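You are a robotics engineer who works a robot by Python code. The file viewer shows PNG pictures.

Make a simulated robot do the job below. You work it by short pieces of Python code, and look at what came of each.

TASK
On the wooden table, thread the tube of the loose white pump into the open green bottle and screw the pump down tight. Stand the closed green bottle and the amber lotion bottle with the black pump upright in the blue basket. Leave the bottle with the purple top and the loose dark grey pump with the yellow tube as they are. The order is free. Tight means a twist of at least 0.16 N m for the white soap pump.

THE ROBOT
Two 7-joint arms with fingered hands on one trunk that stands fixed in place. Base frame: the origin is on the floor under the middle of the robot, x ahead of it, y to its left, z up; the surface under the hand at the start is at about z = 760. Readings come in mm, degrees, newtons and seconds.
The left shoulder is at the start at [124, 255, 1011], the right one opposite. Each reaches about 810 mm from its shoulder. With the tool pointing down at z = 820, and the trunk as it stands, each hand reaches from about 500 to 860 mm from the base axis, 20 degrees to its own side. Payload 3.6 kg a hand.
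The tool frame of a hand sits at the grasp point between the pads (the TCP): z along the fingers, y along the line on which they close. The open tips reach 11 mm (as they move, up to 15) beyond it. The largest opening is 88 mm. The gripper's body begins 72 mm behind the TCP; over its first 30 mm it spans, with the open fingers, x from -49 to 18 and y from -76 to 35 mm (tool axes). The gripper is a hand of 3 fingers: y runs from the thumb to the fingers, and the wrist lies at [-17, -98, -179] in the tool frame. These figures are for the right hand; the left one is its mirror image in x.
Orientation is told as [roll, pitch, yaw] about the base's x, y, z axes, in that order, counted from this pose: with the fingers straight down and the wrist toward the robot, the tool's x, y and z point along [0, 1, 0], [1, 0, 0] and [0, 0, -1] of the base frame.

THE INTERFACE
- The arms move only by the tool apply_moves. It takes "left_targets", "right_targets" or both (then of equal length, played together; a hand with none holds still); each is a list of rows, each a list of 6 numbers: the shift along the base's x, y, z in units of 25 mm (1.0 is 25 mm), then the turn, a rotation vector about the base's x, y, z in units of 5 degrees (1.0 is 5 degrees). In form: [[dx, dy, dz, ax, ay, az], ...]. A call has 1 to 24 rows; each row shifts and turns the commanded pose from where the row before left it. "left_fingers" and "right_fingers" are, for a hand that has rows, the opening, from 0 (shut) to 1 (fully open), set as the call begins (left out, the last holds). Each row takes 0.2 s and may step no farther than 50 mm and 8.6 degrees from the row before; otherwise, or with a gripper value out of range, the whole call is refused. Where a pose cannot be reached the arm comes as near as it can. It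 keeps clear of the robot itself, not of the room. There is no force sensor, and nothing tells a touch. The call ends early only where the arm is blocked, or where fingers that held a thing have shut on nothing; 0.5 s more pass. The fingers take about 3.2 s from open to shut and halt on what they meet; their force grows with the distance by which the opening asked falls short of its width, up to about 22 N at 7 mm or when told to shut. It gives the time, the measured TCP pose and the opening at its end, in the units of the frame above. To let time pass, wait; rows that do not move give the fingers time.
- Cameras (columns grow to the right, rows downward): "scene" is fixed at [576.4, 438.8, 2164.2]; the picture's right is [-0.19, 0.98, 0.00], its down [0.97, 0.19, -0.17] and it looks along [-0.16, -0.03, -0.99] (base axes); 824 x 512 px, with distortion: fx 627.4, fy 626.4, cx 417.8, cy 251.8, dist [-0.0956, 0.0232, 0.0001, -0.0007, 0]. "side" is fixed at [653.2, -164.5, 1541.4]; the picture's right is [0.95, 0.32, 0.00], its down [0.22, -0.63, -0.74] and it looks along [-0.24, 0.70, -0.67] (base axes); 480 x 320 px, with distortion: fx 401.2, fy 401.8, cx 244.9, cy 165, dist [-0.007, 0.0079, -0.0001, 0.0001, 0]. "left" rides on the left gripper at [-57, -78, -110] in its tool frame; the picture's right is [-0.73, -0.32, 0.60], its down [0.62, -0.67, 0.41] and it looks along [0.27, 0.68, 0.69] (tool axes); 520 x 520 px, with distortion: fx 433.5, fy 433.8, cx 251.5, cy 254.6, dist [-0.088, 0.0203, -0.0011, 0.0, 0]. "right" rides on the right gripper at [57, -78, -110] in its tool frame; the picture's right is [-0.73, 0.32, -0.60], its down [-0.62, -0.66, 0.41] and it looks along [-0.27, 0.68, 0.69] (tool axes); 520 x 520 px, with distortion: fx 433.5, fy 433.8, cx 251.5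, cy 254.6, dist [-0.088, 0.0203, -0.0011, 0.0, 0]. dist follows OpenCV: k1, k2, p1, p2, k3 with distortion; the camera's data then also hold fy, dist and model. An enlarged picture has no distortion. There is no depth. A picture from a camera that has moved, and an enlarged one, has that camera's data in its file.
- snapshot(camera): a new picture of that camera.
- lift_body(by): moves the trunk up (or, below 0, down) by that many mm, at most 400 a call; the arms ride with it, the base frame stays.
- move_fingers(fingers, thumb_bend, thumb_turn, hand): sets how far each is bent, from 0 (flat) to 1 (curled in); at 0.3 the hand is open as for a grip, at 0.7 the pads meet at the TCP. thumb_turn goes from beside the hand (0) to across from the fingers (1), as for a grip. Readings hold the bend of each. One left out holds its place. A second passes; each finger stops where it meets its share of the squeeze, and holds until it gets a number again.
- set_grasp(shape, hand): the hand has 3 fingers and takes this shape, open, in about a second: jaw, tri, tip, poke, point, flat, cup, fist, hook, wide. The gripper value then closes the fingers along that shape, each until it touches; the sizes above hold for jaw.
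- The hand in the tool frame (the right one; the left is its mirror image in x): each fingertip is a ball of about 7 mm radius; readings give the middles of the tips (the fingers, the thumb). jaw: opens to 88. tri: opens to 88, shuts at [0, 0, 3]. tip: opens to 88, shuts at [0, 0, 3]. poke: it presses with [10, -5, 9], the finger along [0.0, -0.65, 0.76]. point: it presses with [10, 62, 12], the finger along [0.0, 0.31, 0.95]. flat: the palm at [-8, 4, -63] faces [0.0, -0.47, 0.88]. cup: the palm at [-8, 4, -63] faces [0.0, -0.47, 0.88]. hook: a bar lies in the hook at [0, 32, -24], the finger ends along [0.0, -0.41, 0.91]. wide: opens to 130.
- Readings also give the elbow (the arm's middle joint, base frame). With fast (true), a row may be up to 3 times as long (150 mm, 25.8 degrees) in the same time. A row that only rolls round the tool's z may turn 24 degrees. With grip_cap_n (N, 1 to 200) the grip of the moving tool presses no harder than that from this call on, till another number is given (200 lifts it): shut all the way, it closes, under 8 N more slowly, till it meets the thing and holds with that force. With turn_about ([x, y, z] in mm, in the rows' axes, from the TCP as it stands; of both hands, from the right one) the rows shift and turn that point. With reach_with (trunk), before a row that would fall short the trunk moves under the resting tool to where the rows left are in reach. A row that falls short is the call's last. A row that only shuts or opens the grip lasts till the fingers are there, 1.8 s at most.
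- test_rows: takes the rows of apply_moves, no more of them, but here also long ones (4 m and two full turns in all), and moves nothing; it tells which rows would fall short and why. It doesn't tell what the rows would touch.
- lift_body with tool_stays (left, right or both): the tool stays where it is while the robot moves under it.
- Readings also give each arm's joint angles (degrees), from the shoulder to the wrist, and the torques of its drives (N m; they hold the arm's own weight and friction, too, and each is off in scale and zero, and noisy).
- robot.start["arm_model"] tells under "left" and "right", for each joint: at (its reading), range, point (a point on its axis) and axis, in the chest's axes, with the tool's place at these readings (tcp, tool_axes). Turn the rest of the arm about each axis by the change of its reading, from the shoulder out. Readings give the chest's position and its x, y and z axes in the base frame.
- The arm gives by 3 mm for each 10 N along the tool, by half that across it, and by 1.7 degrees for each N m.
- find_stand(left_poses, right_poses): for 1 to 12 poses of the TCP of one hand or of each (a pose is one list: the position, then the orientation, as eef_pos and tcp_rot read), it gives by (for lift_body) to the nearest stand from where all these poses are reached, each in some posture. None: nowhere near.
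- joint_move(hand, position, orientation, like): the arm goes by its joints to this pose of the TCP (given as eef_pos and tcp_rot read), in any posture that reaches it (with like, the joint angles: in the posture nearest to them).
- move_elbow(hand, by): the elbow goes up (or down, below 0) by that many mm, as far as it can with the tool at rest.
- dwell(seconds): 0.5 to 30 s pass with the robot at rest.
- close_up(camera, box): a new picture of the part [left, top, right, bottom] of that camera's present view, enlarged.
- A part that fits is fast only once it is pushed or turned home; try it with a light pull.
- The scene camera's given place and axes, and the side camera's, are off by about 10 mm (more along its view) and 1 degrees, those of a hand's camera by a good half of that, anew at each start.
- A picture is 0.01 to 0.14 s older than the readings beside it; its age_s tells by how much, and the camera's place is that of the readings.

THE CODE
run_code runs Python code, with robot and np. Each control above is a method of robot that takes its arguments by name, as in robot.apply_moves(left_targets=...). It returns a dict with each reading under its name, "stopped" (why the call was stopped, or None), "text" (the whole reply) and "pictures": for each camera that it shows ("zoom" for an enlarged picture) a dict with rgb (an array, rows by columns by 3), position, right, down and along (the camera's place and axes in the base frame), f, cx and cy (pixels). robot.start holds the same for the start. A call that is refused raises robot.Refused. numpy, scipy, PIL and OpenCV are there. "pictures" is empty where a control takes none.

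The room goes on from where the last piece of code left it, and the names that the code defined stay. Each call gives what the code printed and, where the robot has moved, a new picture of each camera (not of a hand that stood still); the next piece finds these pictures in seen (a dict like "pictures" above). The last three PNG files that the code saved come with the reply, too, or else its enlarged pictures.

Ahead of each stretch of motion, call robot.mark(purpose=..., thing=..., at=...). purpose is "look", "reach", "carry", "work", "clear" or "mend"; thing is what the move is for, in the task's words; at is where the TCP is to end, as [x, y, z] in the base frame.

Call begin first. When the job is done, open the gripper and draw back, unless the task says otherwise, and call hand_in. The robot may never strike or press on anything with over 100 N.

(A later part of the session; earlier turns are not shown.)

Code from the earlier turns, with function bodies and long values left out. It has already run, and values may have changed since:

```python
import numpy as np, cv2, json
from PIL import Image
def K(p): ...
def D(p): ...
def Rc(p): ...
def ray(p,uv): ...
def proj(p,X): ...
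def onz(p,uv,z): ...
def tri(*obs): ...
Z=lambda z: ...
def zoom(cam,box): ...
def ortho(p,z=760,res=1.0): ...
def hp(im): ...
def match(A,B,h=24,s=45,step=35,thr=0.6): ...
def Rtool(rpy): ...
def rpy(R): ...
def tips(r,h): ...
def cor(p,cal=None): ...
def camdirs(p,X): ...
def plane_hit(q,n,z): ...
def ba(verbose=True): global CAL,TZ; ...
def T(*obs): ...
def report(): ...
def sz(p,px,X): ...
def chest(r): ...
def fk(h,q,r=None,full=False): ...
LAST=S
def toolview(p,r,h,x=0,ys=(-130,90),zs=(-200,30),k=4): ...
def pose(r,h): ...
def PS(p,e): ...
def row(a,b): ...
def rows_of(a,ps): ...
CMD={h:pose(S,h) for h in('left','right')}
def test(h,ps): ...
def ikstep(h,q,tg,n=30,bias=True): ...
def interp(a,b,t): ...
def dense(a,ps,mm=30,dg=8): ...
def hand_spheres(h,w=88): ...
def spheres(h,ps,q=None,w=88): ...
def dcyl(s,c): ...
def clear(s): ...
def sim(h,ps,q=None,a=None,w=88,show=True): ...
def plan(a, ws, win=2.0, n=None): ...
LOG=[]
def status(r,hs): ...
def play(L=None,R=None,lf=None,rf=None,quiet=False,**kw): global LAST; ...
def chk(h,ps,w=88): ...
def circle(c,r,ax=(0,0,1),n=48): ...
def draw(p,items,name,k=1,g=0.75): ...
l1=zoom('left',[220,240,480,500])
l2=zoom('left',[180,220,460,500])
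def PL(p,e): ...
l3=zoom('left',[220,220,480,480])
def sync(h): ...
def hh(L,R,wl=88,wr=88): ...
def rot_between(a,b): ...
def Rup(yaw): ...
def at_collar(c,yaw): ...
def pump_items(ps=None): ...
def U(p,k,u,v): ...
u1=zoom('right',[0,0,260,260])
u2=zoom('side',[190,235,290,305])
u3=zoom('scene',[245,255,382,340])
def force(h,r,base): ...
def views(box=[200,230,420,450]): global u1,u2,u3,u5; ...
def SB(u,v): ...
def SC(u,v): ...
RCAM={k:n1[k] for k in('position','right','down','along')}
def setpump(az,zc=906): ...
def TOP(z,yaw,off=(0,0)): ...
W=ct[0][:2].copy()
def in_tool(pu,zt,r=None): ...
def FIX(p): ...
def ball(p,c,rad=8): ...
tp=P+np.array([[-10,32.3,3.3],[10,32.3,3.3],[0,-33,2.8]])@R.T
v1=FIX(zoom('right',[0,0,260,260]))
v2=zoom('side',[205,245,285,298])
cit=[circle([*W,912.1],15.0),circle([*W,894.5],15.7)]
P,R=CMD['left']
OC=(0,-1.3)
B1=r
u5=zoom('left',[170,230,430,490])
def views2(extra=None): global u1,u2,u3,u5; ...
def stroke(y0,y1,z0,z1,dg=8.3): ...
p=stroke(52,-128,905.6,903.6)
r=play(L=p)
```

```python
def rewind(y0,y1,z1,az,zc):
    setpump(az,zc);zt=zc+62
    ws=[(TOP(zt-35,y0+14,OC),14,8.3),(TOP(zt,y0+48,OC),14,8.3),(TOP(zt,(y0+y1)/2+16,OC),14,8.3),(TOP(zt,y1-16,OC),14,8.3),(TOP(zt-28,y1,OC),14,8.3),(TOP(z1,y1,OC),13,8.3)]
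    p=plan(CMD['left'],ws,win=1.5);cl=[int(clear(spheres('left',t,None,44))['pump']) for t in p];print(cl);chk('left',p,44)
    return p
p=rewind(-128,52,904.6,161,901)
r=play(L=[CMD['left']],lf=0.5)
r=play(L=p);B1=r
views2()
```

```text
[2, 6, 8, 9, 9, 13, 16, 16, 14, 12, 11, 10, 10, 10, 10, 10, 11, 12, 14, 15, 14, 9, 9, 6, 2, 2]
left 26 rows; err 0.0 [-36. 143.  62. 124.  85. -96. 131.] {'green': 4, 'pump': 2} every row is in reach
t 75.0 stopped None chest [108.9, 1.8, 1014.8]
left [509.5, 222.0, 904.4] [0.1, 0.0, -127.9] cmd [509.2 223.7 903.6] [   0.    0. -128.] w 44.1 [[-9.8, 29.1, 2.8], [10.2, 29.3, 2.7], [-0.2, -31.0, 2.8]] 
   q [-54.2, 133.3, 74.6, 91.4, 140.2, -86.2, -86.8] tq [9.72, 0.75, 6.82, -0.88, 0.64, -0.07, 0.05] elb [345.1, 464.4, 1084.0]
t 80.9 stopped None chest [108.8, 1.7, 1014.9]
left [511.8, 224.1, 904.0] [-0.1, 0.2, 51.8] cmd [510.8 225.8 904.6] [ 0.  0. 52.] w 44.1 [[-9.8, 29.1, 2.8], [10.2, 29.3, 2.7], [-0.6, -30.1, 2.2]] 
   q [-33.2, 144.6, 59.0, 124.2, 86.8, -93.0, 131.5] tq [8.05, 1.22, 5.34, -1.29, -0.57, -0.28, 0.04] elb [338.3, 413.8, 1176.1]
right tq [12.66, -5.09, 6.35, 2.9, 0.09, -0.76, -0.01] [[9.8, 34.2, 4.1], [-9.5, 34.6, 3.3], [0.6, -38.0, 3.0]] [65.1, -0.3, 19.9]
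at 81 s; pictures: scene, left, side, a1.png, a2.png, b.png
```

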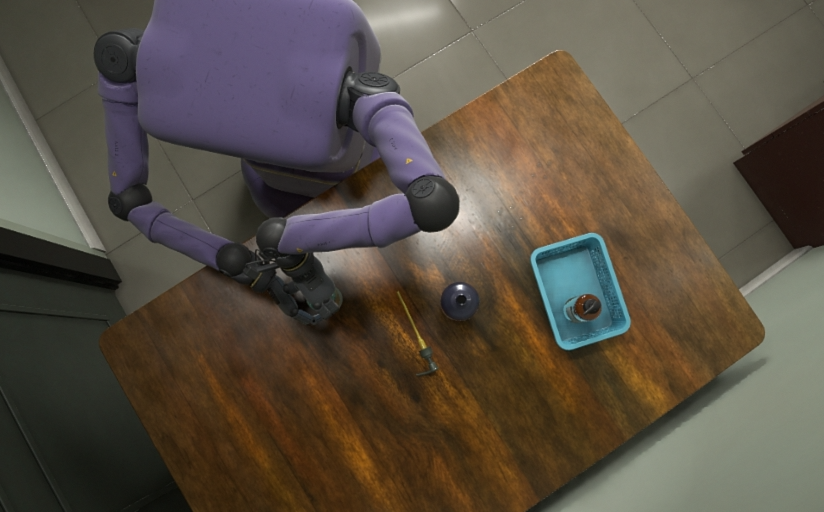

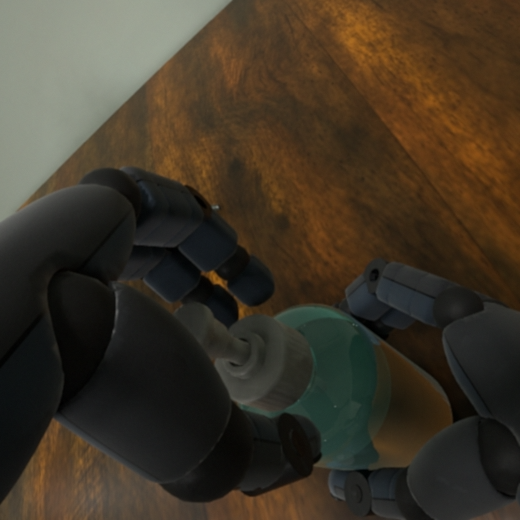

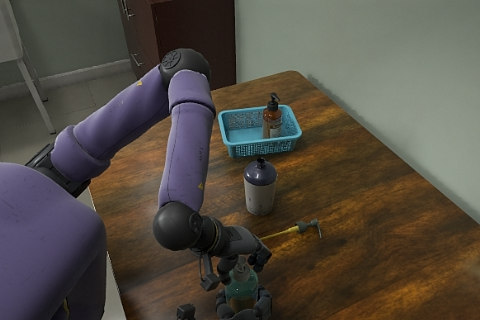

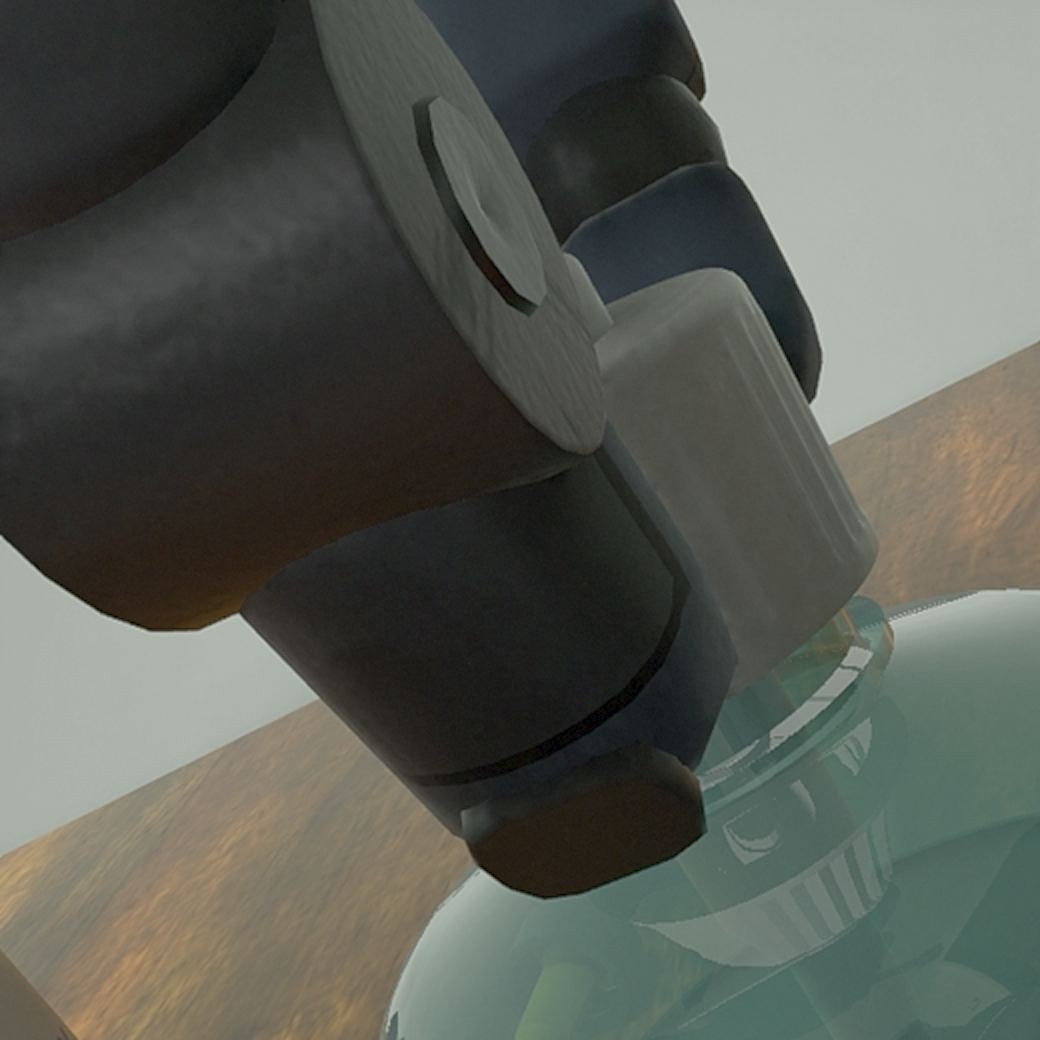

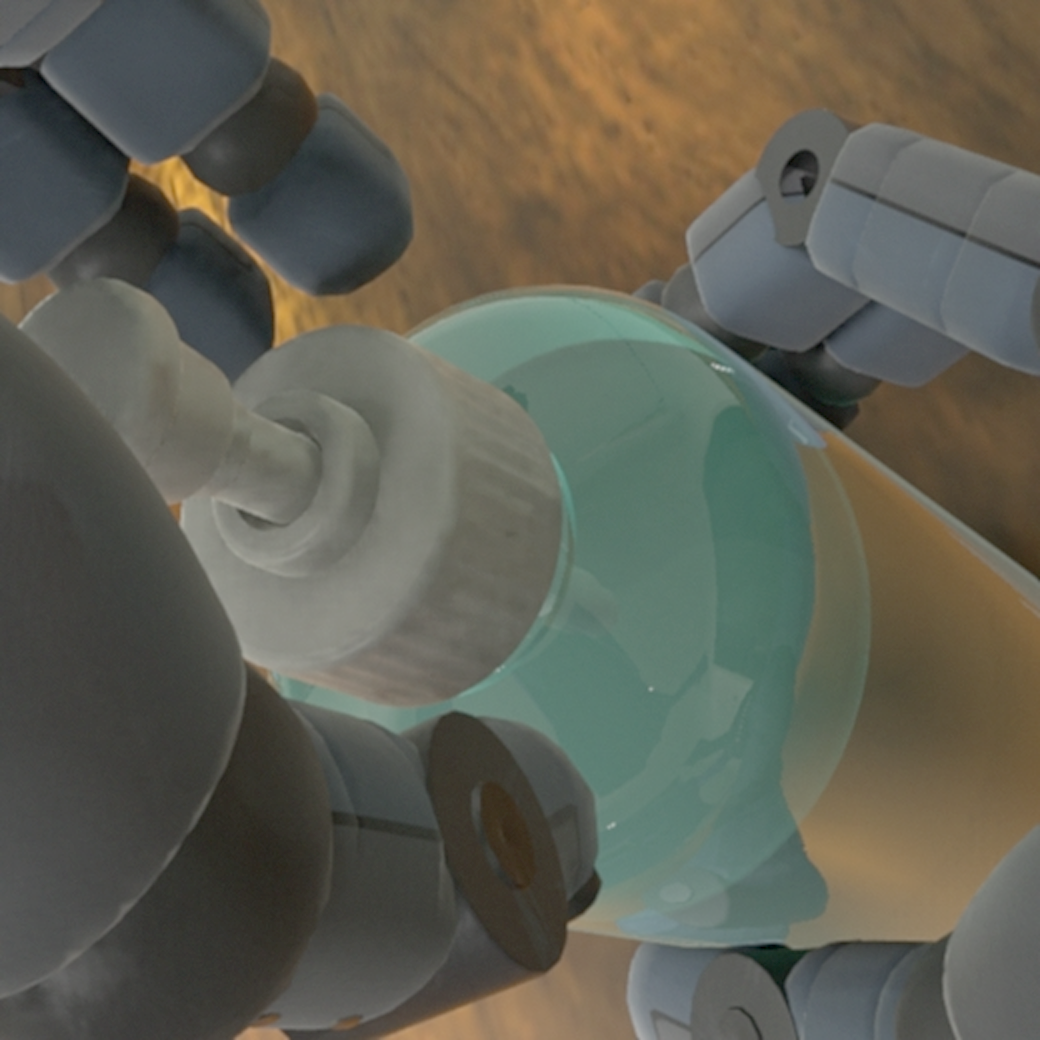

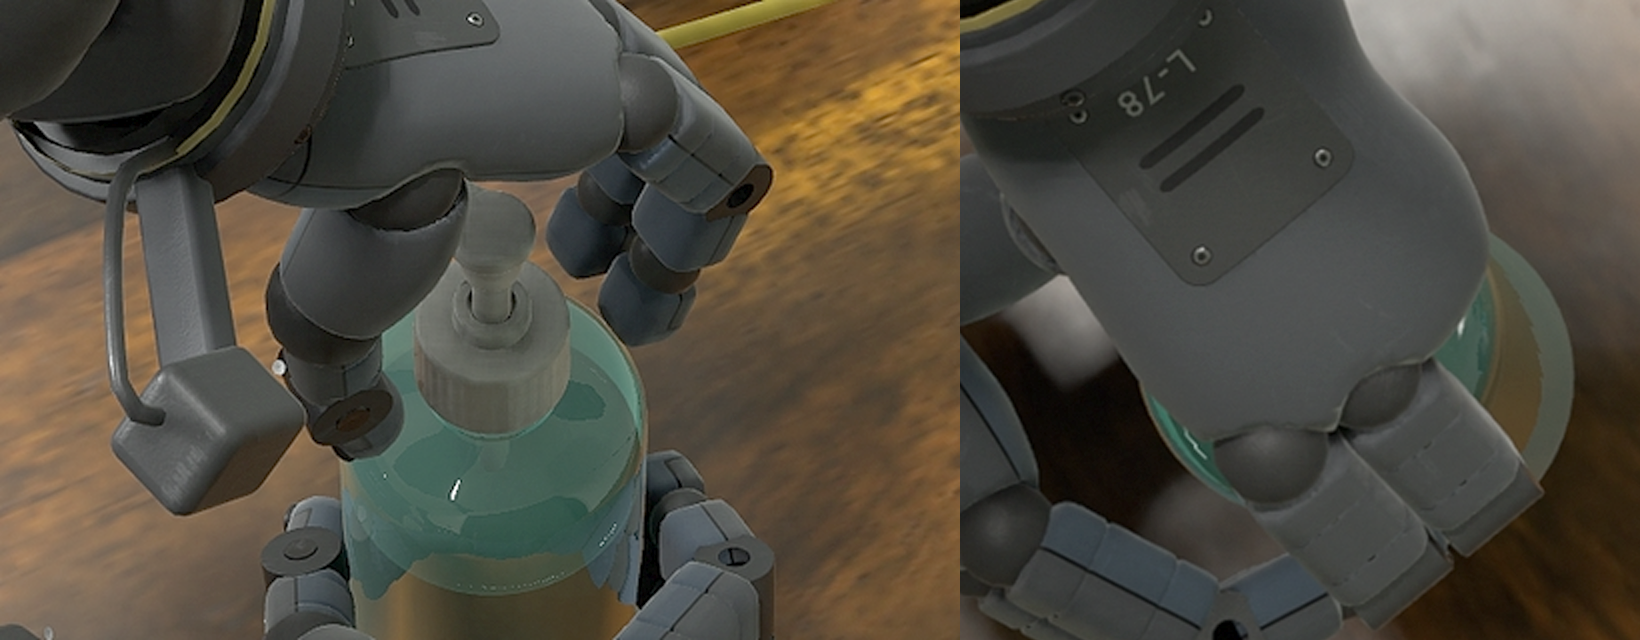

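```python
def TOPc(z,y):
    P,R=TOP(z,y,OC);return P+np.array([.3,1.3,0])*(52-y)/180,R
def stroke(y0,y1,z0,z1,dg=8.3):
    n=int(np.ceil(abs(y1-y0)/dg))+1;v=np.ones(n);v[0]=v[-1]=.5;s=np.cumsum(v)/v.sum()
    return [TOPc(z0+(z1-z0)*t,y0+(y1-y0)*t) for t in s]
def lv(): return draw(zoom('left',[200,290,340,430]),[],None,1,.6)
r=play(L=[CMD['left']],lf=0.0);ims=[lv()]
for y0,y1 in((52,-78),(-78,-128)):
    r=play(L=stroke(y0,y1,904.4-2*(52-y0)/180,904.4-2*(52-y1)/180));ims.append(lv());print(r['right_joint torques'])
    if abs(r['left_joint torques'][6]-.03)>.13:break
views2();Image.fromarray(np.hstack(ims)).save('a2.png')
```

```text
t 83.2 stopped None chest [108.7, 1.6, 1015.0]
left [511.6, 224.2, 904.2] [-0.2, 0.2, 51.8] cmd [510.8 225.8 904.6] [ 0.  0. 52.] w 22.7 [[-10.2, 17.0, 3.3], [9.5, 17.1, 3.5], [-1.1, -20.5, 2.1]] 
   q [-33.1, 144.5, 59.0, 124.2, 86.8, -93.0, 131.4] tq [8.23, 1.2, 5.58, -1.37, -0.42, -0.1, 0.02] elb [338.3, 413.8, 1176.1]
t 87.1 stopped None chest [109.0, 1.9, 1014.2]
left [511.6, 224.6, 903.3] [0.0, -0.2, -78.1] cmd [510.5 224.4 903. ] [  0.   0. -78.] w 20.5 [[-10.2, 17.0, 3.3], [9.5, 17.1, 3.5], [0.1, -21.0, 0.9]] 
   q [-45.7, 119.5, 68.3, 110.3, 125.4, -57.4, -37.7] tq [7.27, 3.62, 6.68, -0.68, 0.25, 0.7, 0.04] elb [285.8, 514.0, 1085.6]
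[12.27, -5.74, 5.77, 2.92, 0.24, -0.89, -0.12]
t 89.0 stopped None chest [110.3, 0.6, 1013.9]
left [510.1, 225.1, 903.4] [-0.1, -0.2, -128.2] cmd [509.5 225.  902.4] [   0.    0. -128.] w 20.1 [[-10.2, 17.0, 3.3], [9.5, 17.1, 3.5], [-0.3, -20.2, 1.5]] 
   q [-55.5, 132.9, 76.5, 91.2, 139.5, -87.4, -86.4] tq [9.52, 2.08, 6.76, 0.15, 0.88, 0.04, 0.03] elb [347.3, 463.0, 1077.9]
[12.15, -5.74, 6.42, 2.27, -0.03, -0.75, 0.0]
right tq [12.15, -5.74, 6.42, 2.27, -0.03, -0.75, 0.0] [[9.8, 34.2, 4.1], [-9.5, 34.6, 3.3], [0.9, -38.0, 1.8]] [65.1, -0.3, 19.9]
at 89 s; pictures: scene, left, side, a1.png, b.png, a2.png
```

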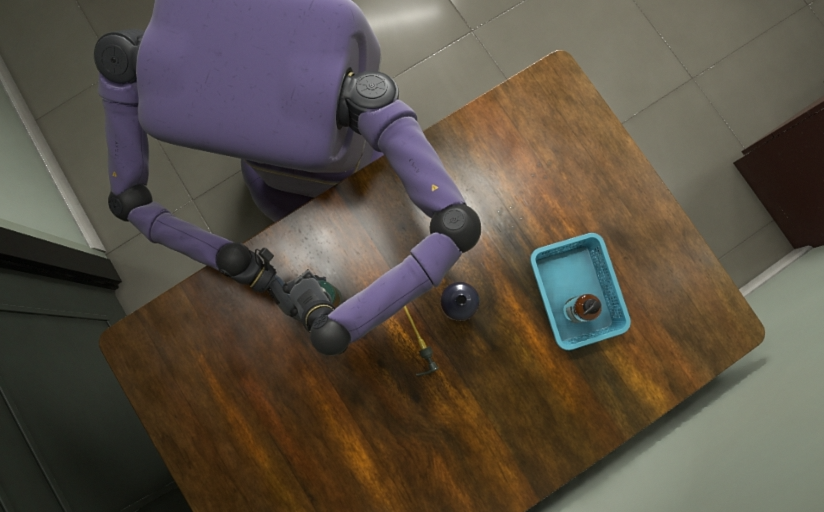

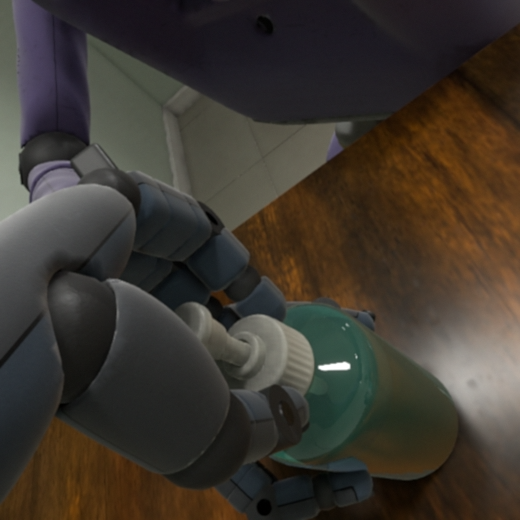

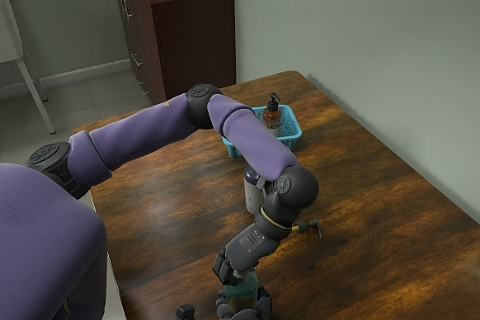

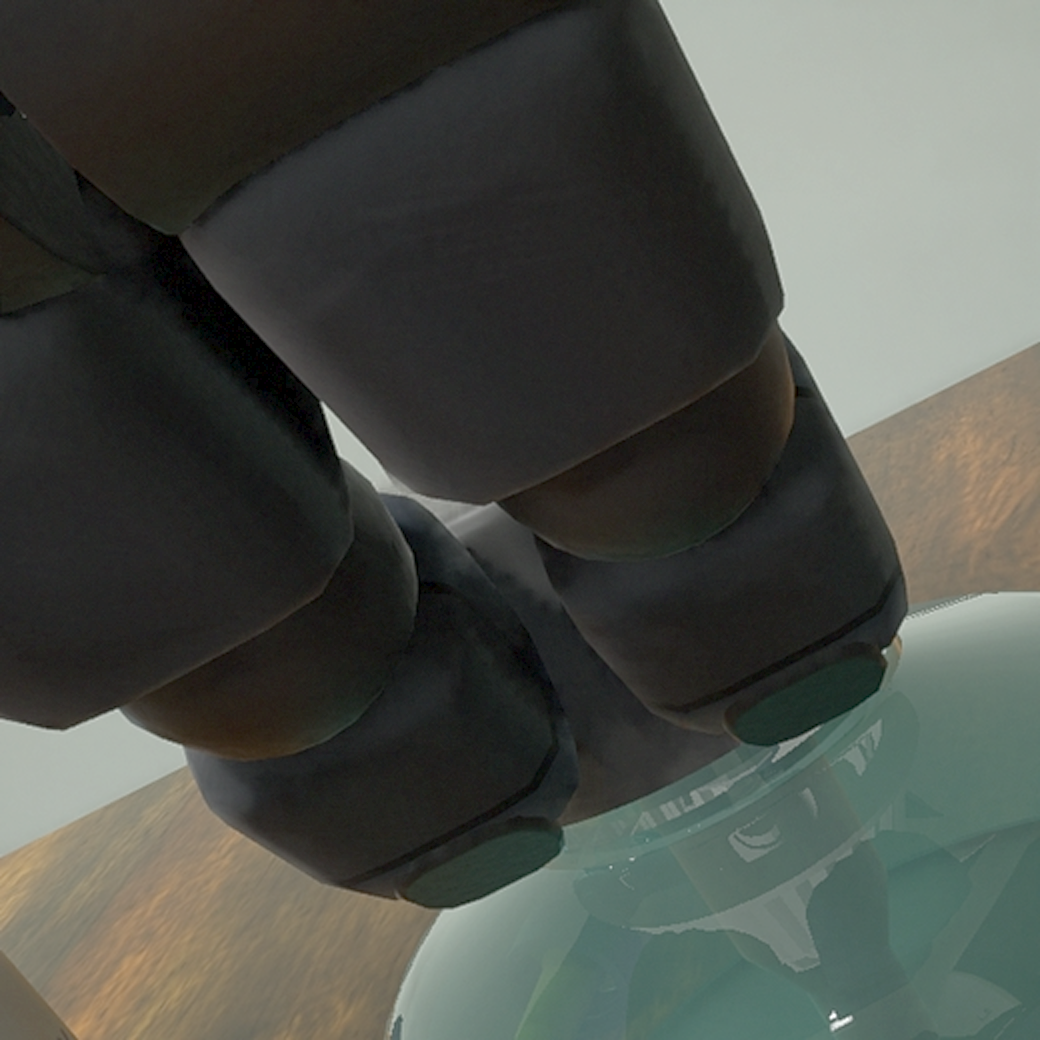

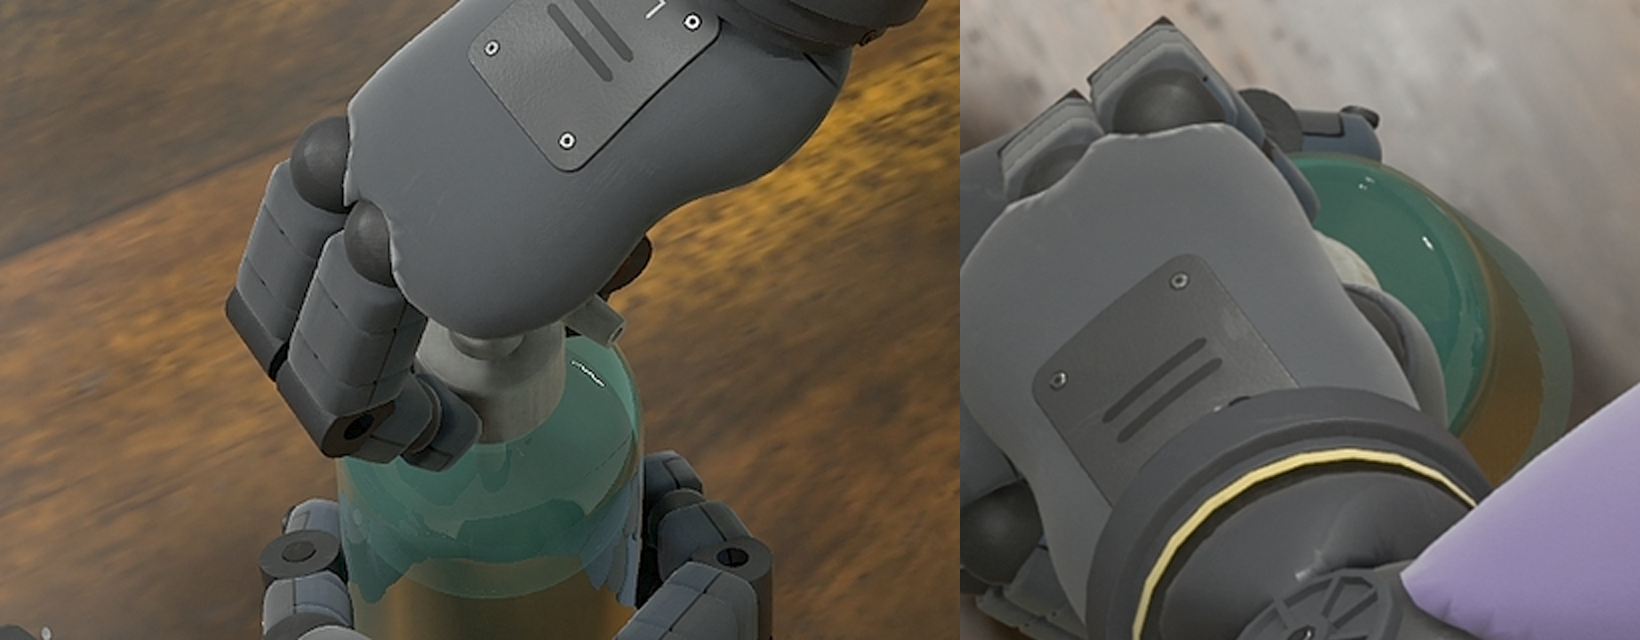

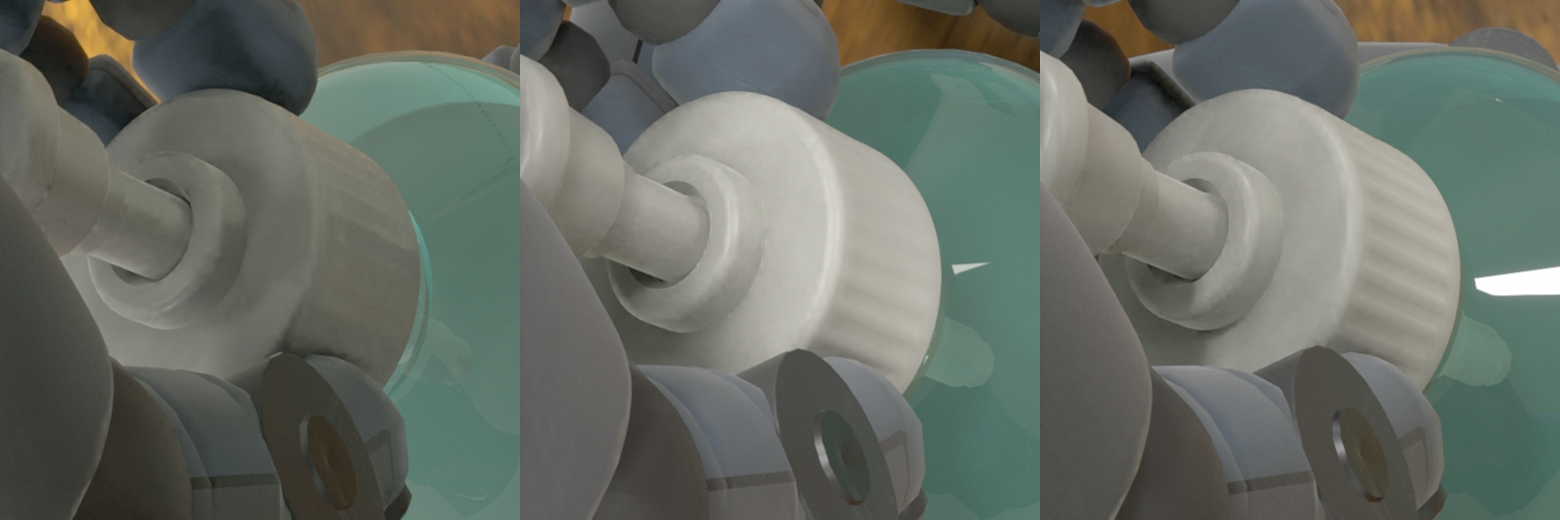

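```python
p=rewind(-128,52,902.8,-20,899)
r=play(L=[CMD['left']],lf=0.5)
r=play(L=p);B1=r
views2()
```

```text
[3, 7, 9, 9, 10, 11, 12, 10, 8, 7, 6, 6, 7, 7, 7, 6, 6, 7, 8, 10, 9, 8, 9, 6, 2, 2]
left 26 rows; err 0.0 [-36. 143.  62. 124.  85. -96. 131.] {'green': 4, 'pump': 2} every row is in reach
t 90.1 stopped None chest [110.3, 0.6, 1013.9]
left [509.6, 223.2, 901.7] [-0.1, -0.1, -128.1] cmd [509.5 225.  902.4] [   0.    0. -128.] w 43.1 [[-10.3, 29.1, 3.2], [10.3, 28.8, 3.3], [0.1, -31.2, 1.8]] 
   q [-55.5, 133.0, 76.5, 91.2, 139.4, -87.3, -86.3] tq [9.52, 0.69, 6.9, -0.67, 0.67, 0.01, 0.04] elb [345.4, 461.3, 1080.2]
t 96.2 stopped None chest [110.9, 1.7, 1015.6]
left [511.6, 222.8, 903.1] [0.1, 0.0, 51.7] cmd [510.8 225.8 902.8] [ 0.  0. 52.] w 43.5 [[-10.3, 29.1, 3.2], [10.3, 28.8, 3.3], [0.1, -31.2, 1.8]] 
   q [-35.0, 144.1, 60.9, 124.3, 85.9, -94.8, 131.4] tq [8.02, 1.42, 5.24, -1.54, -0.53, -0.3, 0.0] elb [339.4, 418.2, 1171.6]
right tq [12.32, -5.18, 6.18, 2.35, 0.04, -0.66, -0.06] [[9.8, 34.2, 4.1], [-9.5, 34.6, 3.3], [0.2, -38.1, 2.9]] [65.1, -0.2, 19.9]
at 96 s; pictures: scene, left, side, a1.png, a2.png, b.png
```

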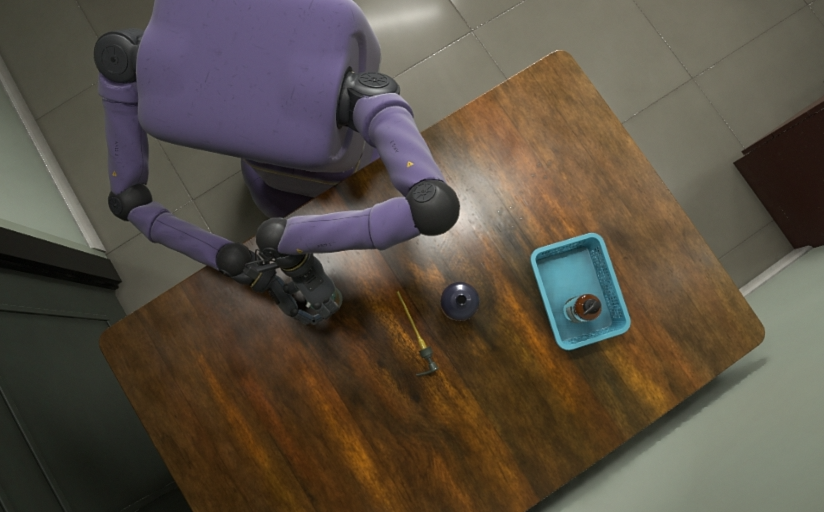

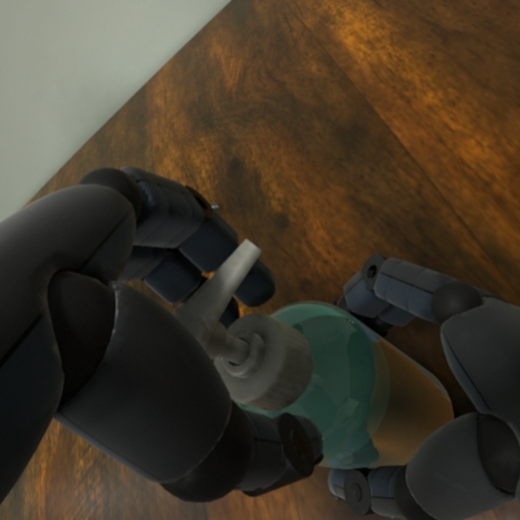

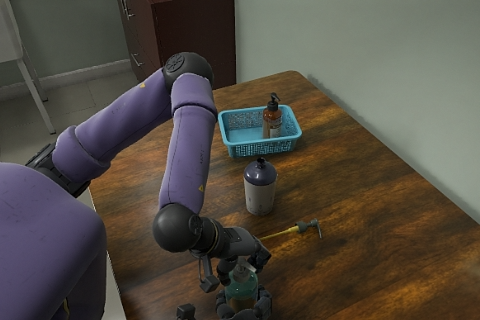

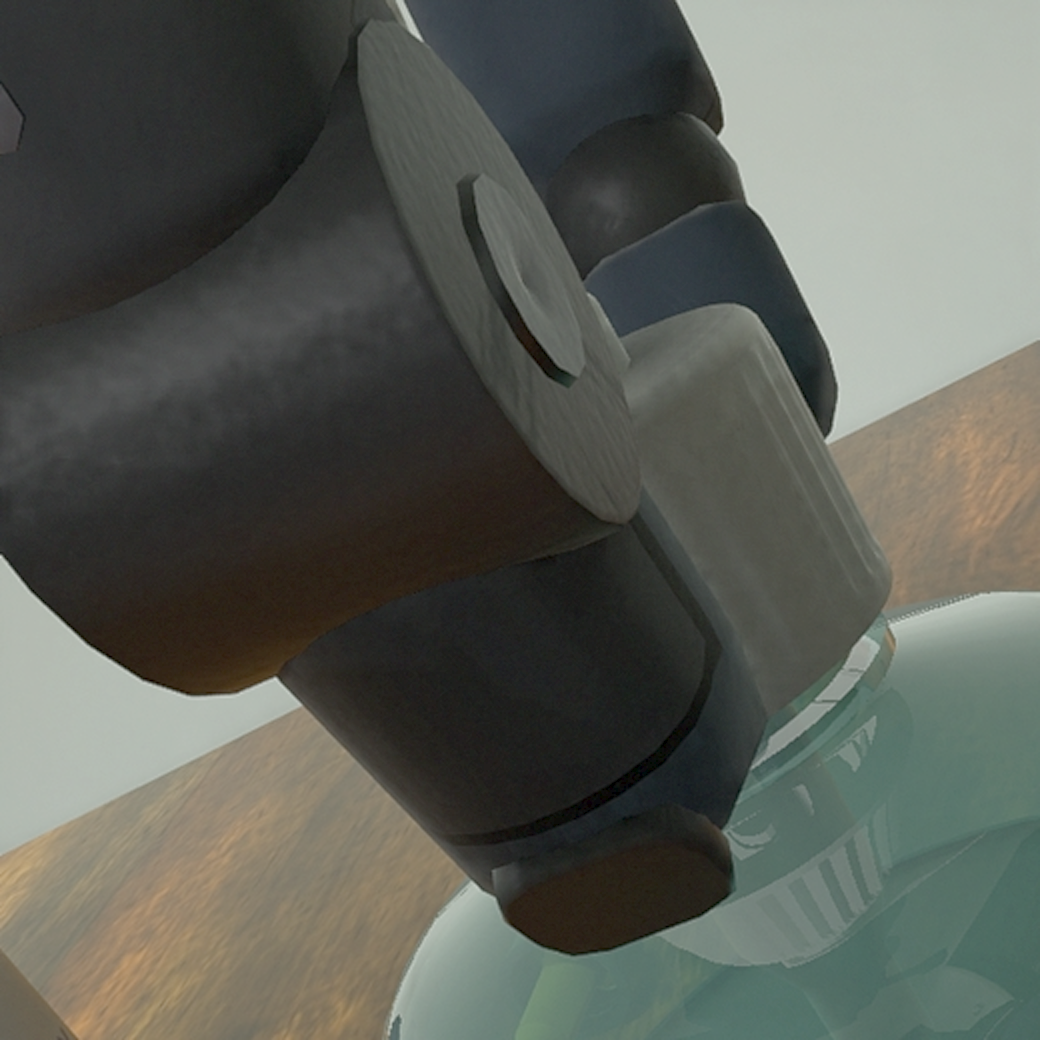

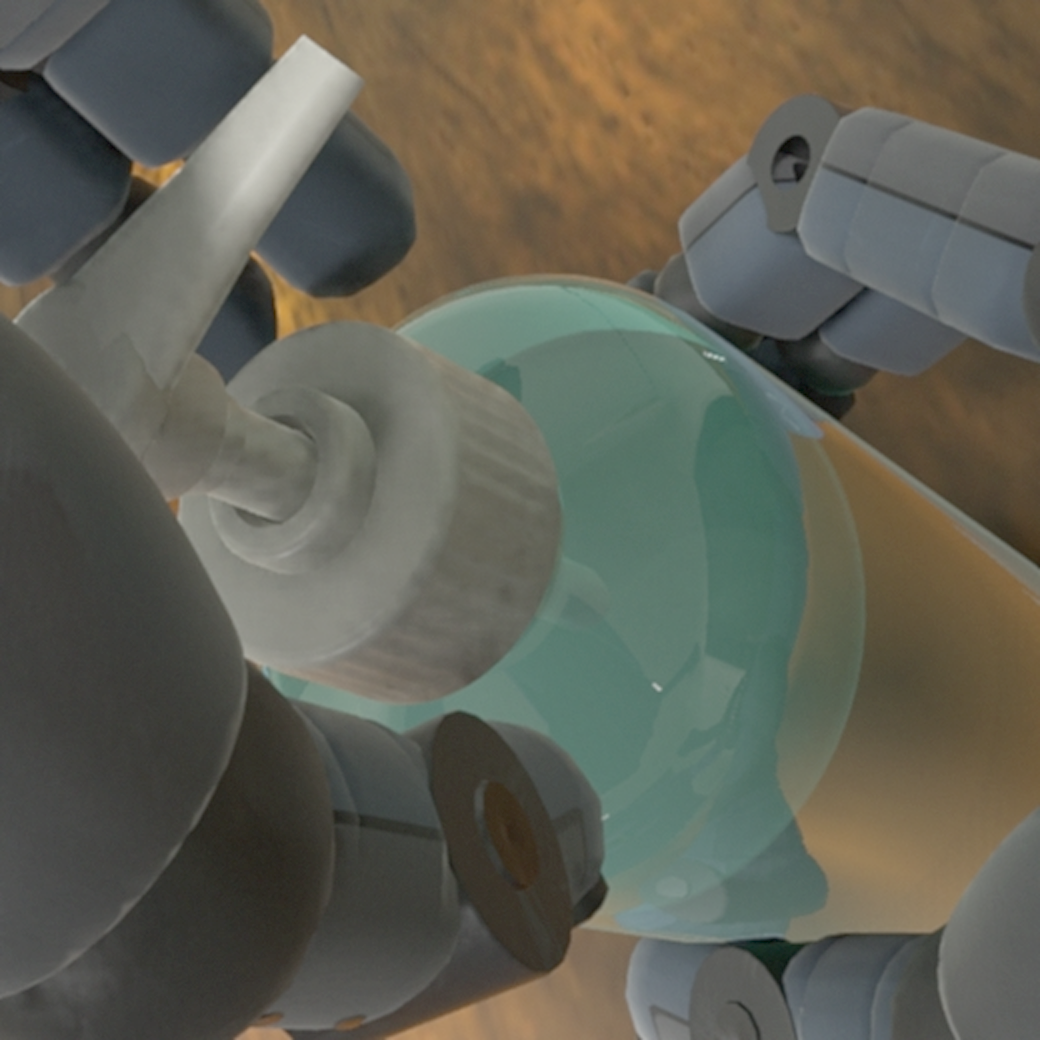

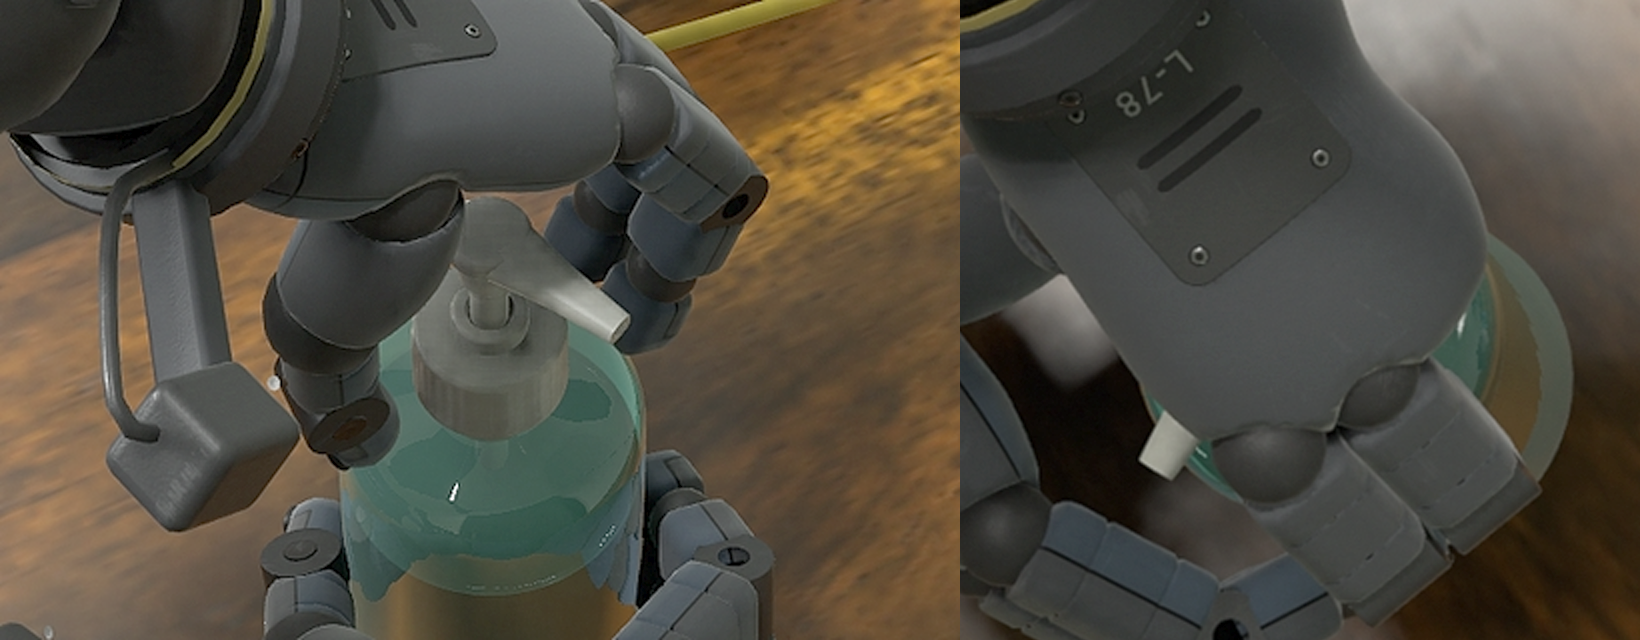

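```python
def lv(): return draw(zoom('left',[170,220,350,400]),[],None,1,.6)
def rv(): return draw(zoom('right',[60,60,300,300]),[],None,1,.6)
r=play(L=[CMD['left']],lf=0.0);ims=[np.vstack([lv(),rv()])];y=52
zf=lambda y:902.6-2.0*(52-y)/180
def step(d,dg=7):
    global y
    r=play(L=stroke(y,y-d,zf(y),zf(y-d),dg),quiet=True);y-=d;ims.append(np.vstack([lv(),rv()]))
    print(y,r['left_tcp_rot'],r['left_joint torques'],r['left_fingertips'],r['left_width'],'R',r['right_joint torques']);return r
for d in (25,20,20):
    r=step(d)
    if r['left_joint torques'][6]<-0.06:break
Image.fromarray(np.hstack(ims[-4:])).save('a2.png')
```

```text
t 98.4 stopped None chest [110.9, 1.7, 1015.6]
left [511.7, 223.0, 903.2] [0.1, 0.1, 51.5] cmd [510.8 225.8 902.8] [ 0.  0. 52.] w 21.9 [[-10.4, 17.1, 3.5], [10.5, 17.3, 3.0], [-1.5, -20.1, 2.5]] 
   q [-35.0, 144.1, 60.9, 124.3, 85.9, -94.8, 131.4] tq [8.05, 1.78, 5.76, -1.18, -0.36, -0.11, 0.05] elb [339.4, 418.2, 1171.6]
27 [-0.1, 0.0, 27.0] [7.37, 2.1, 5.49, -1.33, -0.29, 0.26, 0.08] [[-10.4, 17.1, 3.5], [10.5, 17.3, 3.0], [-1.5, -20.1, 2.5]] 21.1 R [12.08, -5.9, 6.06, 2.58, 0.02, -0.7, -0.06]
7 [0.0, -0.2, 6.9] [6.35, 3.7, 5.86, -1.21, -0.33, 0.44, 0.09] [[-10.6, 16.9, 4.9], [9.8, 16.6, 4.0], [-0.2, -21.7, 1.5]] 19.7 R [12.6, -5.2, 5.91, 2.89, 0.22, -0.86, -0.09]
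-13 [-0.1, -0.1, -13.2] [6.66, 3.32, 5.68, -0.71, -0.27, 0.32, 0.07] [[-10.6, 16.9, 4.9], [9.8, 16.6, 4.0], [-0.2, -21.7, 1.5]] 20.1 R [12.5, -5.61, 6.25, 2.97, 0.12, -0.87, 0.02]
at 102 s; pictures: scene, left, side
```

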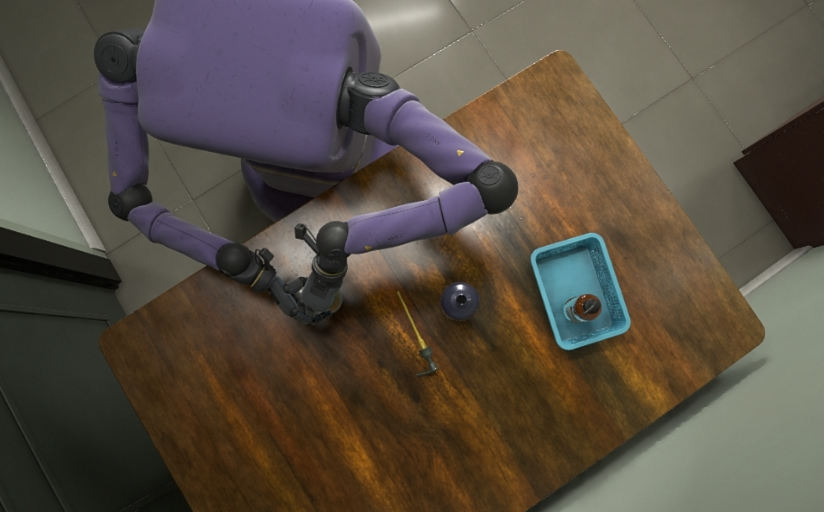

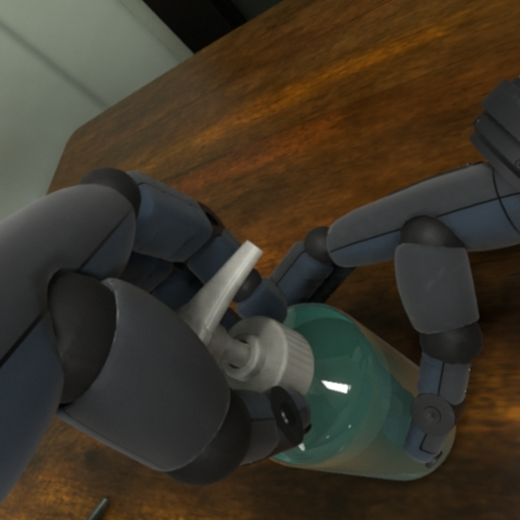

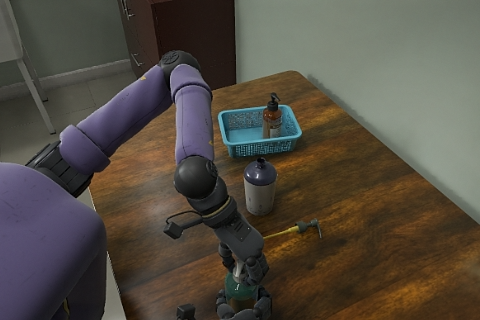

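```python
Image.fromarray(np.hstack(ims[-4:])).resize((1560,780)).save('a2.png')
g0=zoom('right',[100,100,240,240]);draw(g0,[],'a1.png',2,.6)
```

```text
at 102 s; pictures: a2.png, a1.png
```

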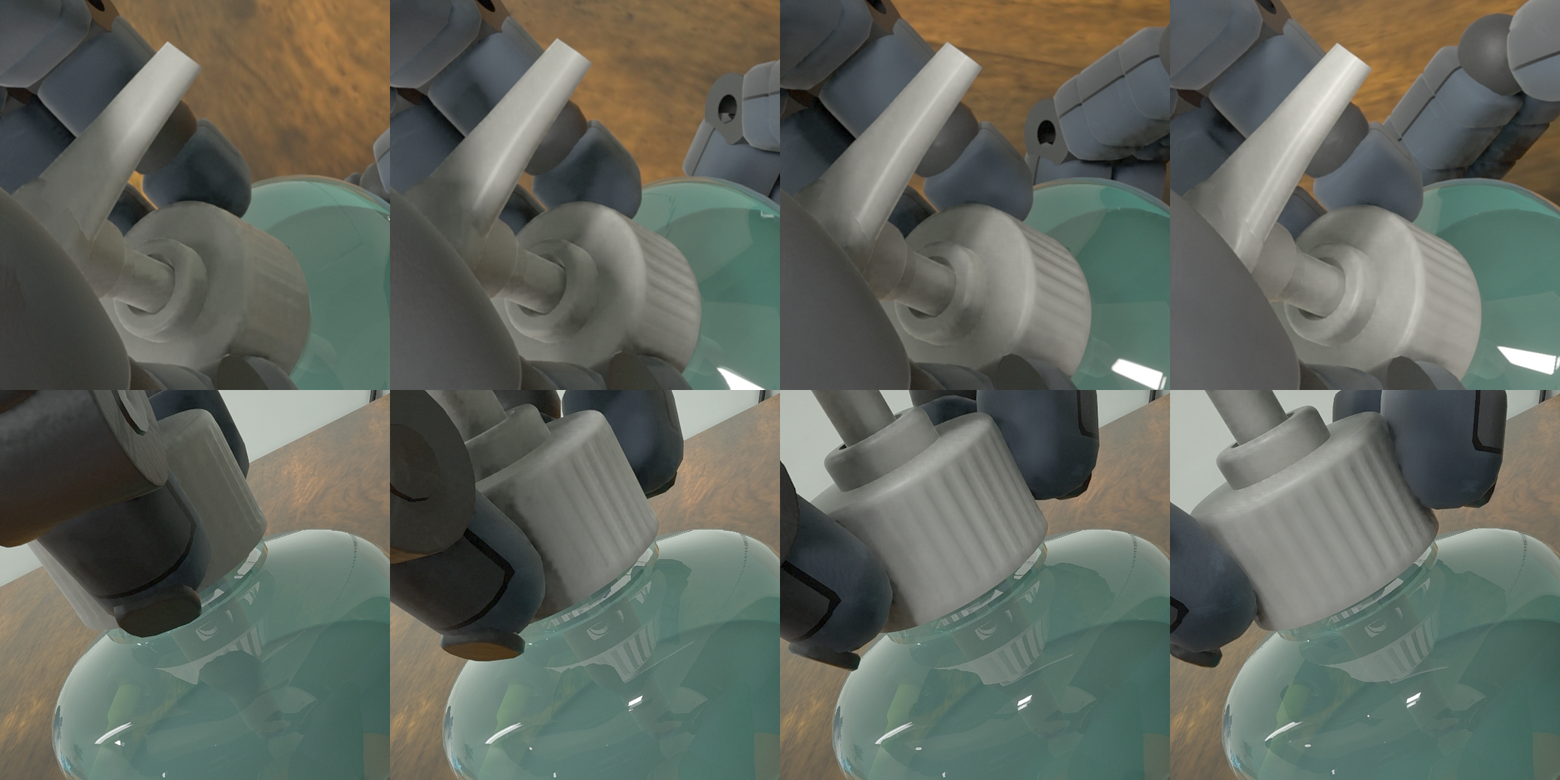

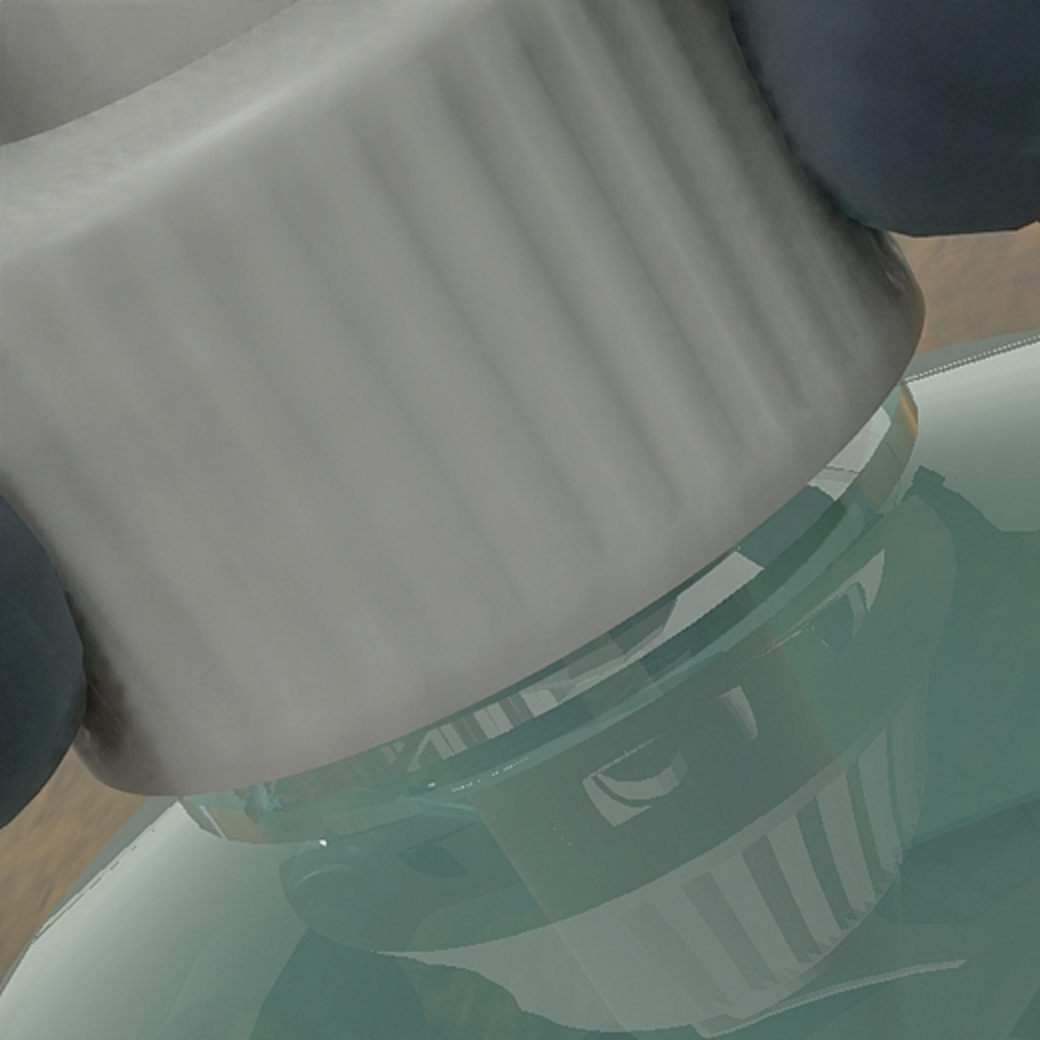

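```python
def gray(im): return cv2.cvtColor(im,cv2.COLOR_RGB2GRAY).astype('f4')
TPL=gray(ims[-1])[45:135,180:280]
def slip():
    m=cv2.matchTemplate(gray(ims[-1])[:260,:400],TPL,cv2.TM_CCOEFF_NORMED);k,l=np.unravel_index(m.argmax(),m.shape);return l-180,k-45,round(float(m.max()),2)
for d in (23,23,23,23,23):
    r=step(d);s=slip();print(s)
    if r['left_joint torques'][6]<-0.04 or s[0]<-12:break
g0=zoom('right',[100,100,240,240]);draw(g0,[],'a1.png',2,.6)
Image.fromarray(np.hstack(ims[-4:])).resize((1560,780)).save('a2.png')
```

```text
-36 [-0.1, -0.1, -36.1] [6.32, 4.64, 6.38, -0.8, -0.17, 0.71, 0.05] [[-10.6, 16.9, 4.9], [9.8, 16.6, 4.0], [-0.2, -21.7, 1.5]] 20.3 R [12.66, -6.06, 5.99, 3.04, 0.23, -0.79, 0.0]
(np.int64(-1), np.int64(0), 0.96)
-59 [-0.3, -0.1, -59.1] [5.87, 4.41, 5.85, -0.25, 0.43, 0.5, 0.03] [[-10.1, 15.7, 2.5], [10.6, 16.7, 4.5], [-0.2, -21.7, 1.5]] 18.9 R [12.46, -5.33, 6.24, 3.01, 0.16, -0.87, -0.03]
(np.int64(-1), np.int64(1), 0.95)
-82 [-0.3, -0.3, -82.0] [6.59, 3.58, 6.03, -0.24, 0.5, 0.42, -0.02] [[-10.1, 15.7, 2.5], [10.6, 16.7, 4.5], [-0.2, -21.7, 1.5]] 18.9 R [12.71, -5.93, 6.14, 2.75, 0.1, -0.76, -0.03]
(np.int64(-2), np.int64(-1), 0.95)
-105 [-0.2, 0.0, -105.1] [8.05, 2.68, 6.07, 0.3, 0.67, 0.42, 0.04] [[-10.1, 15.7, 2.5], [10.2, 16.3, 2.9], [-0.7, -21.6, 2.4]] 18.9 R [12.05, -5.82, 6.3, 2.91, 0.02, -0.88, 0.01]
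(np.int64(-4), np.int64(-1), 0.91)
-128 [-0.1, -0.4, -127.5] [9.31, 1.44, 6.31, 0.48, 0.96, -0.16, -0.04] [[-10.1, 15.7, 2.5], [10.2, 16.3, 2.9], [-2.5, -21.1, 2.1]] 18.6 R [12.4, -5.57, 7.09, 2.79, -0.06, -0.73, 0.04]
(np.int64(-15), np.int64(-15), 0.92)
at 109 s; pictures: scene, left, side, a1.png, a2.png
```

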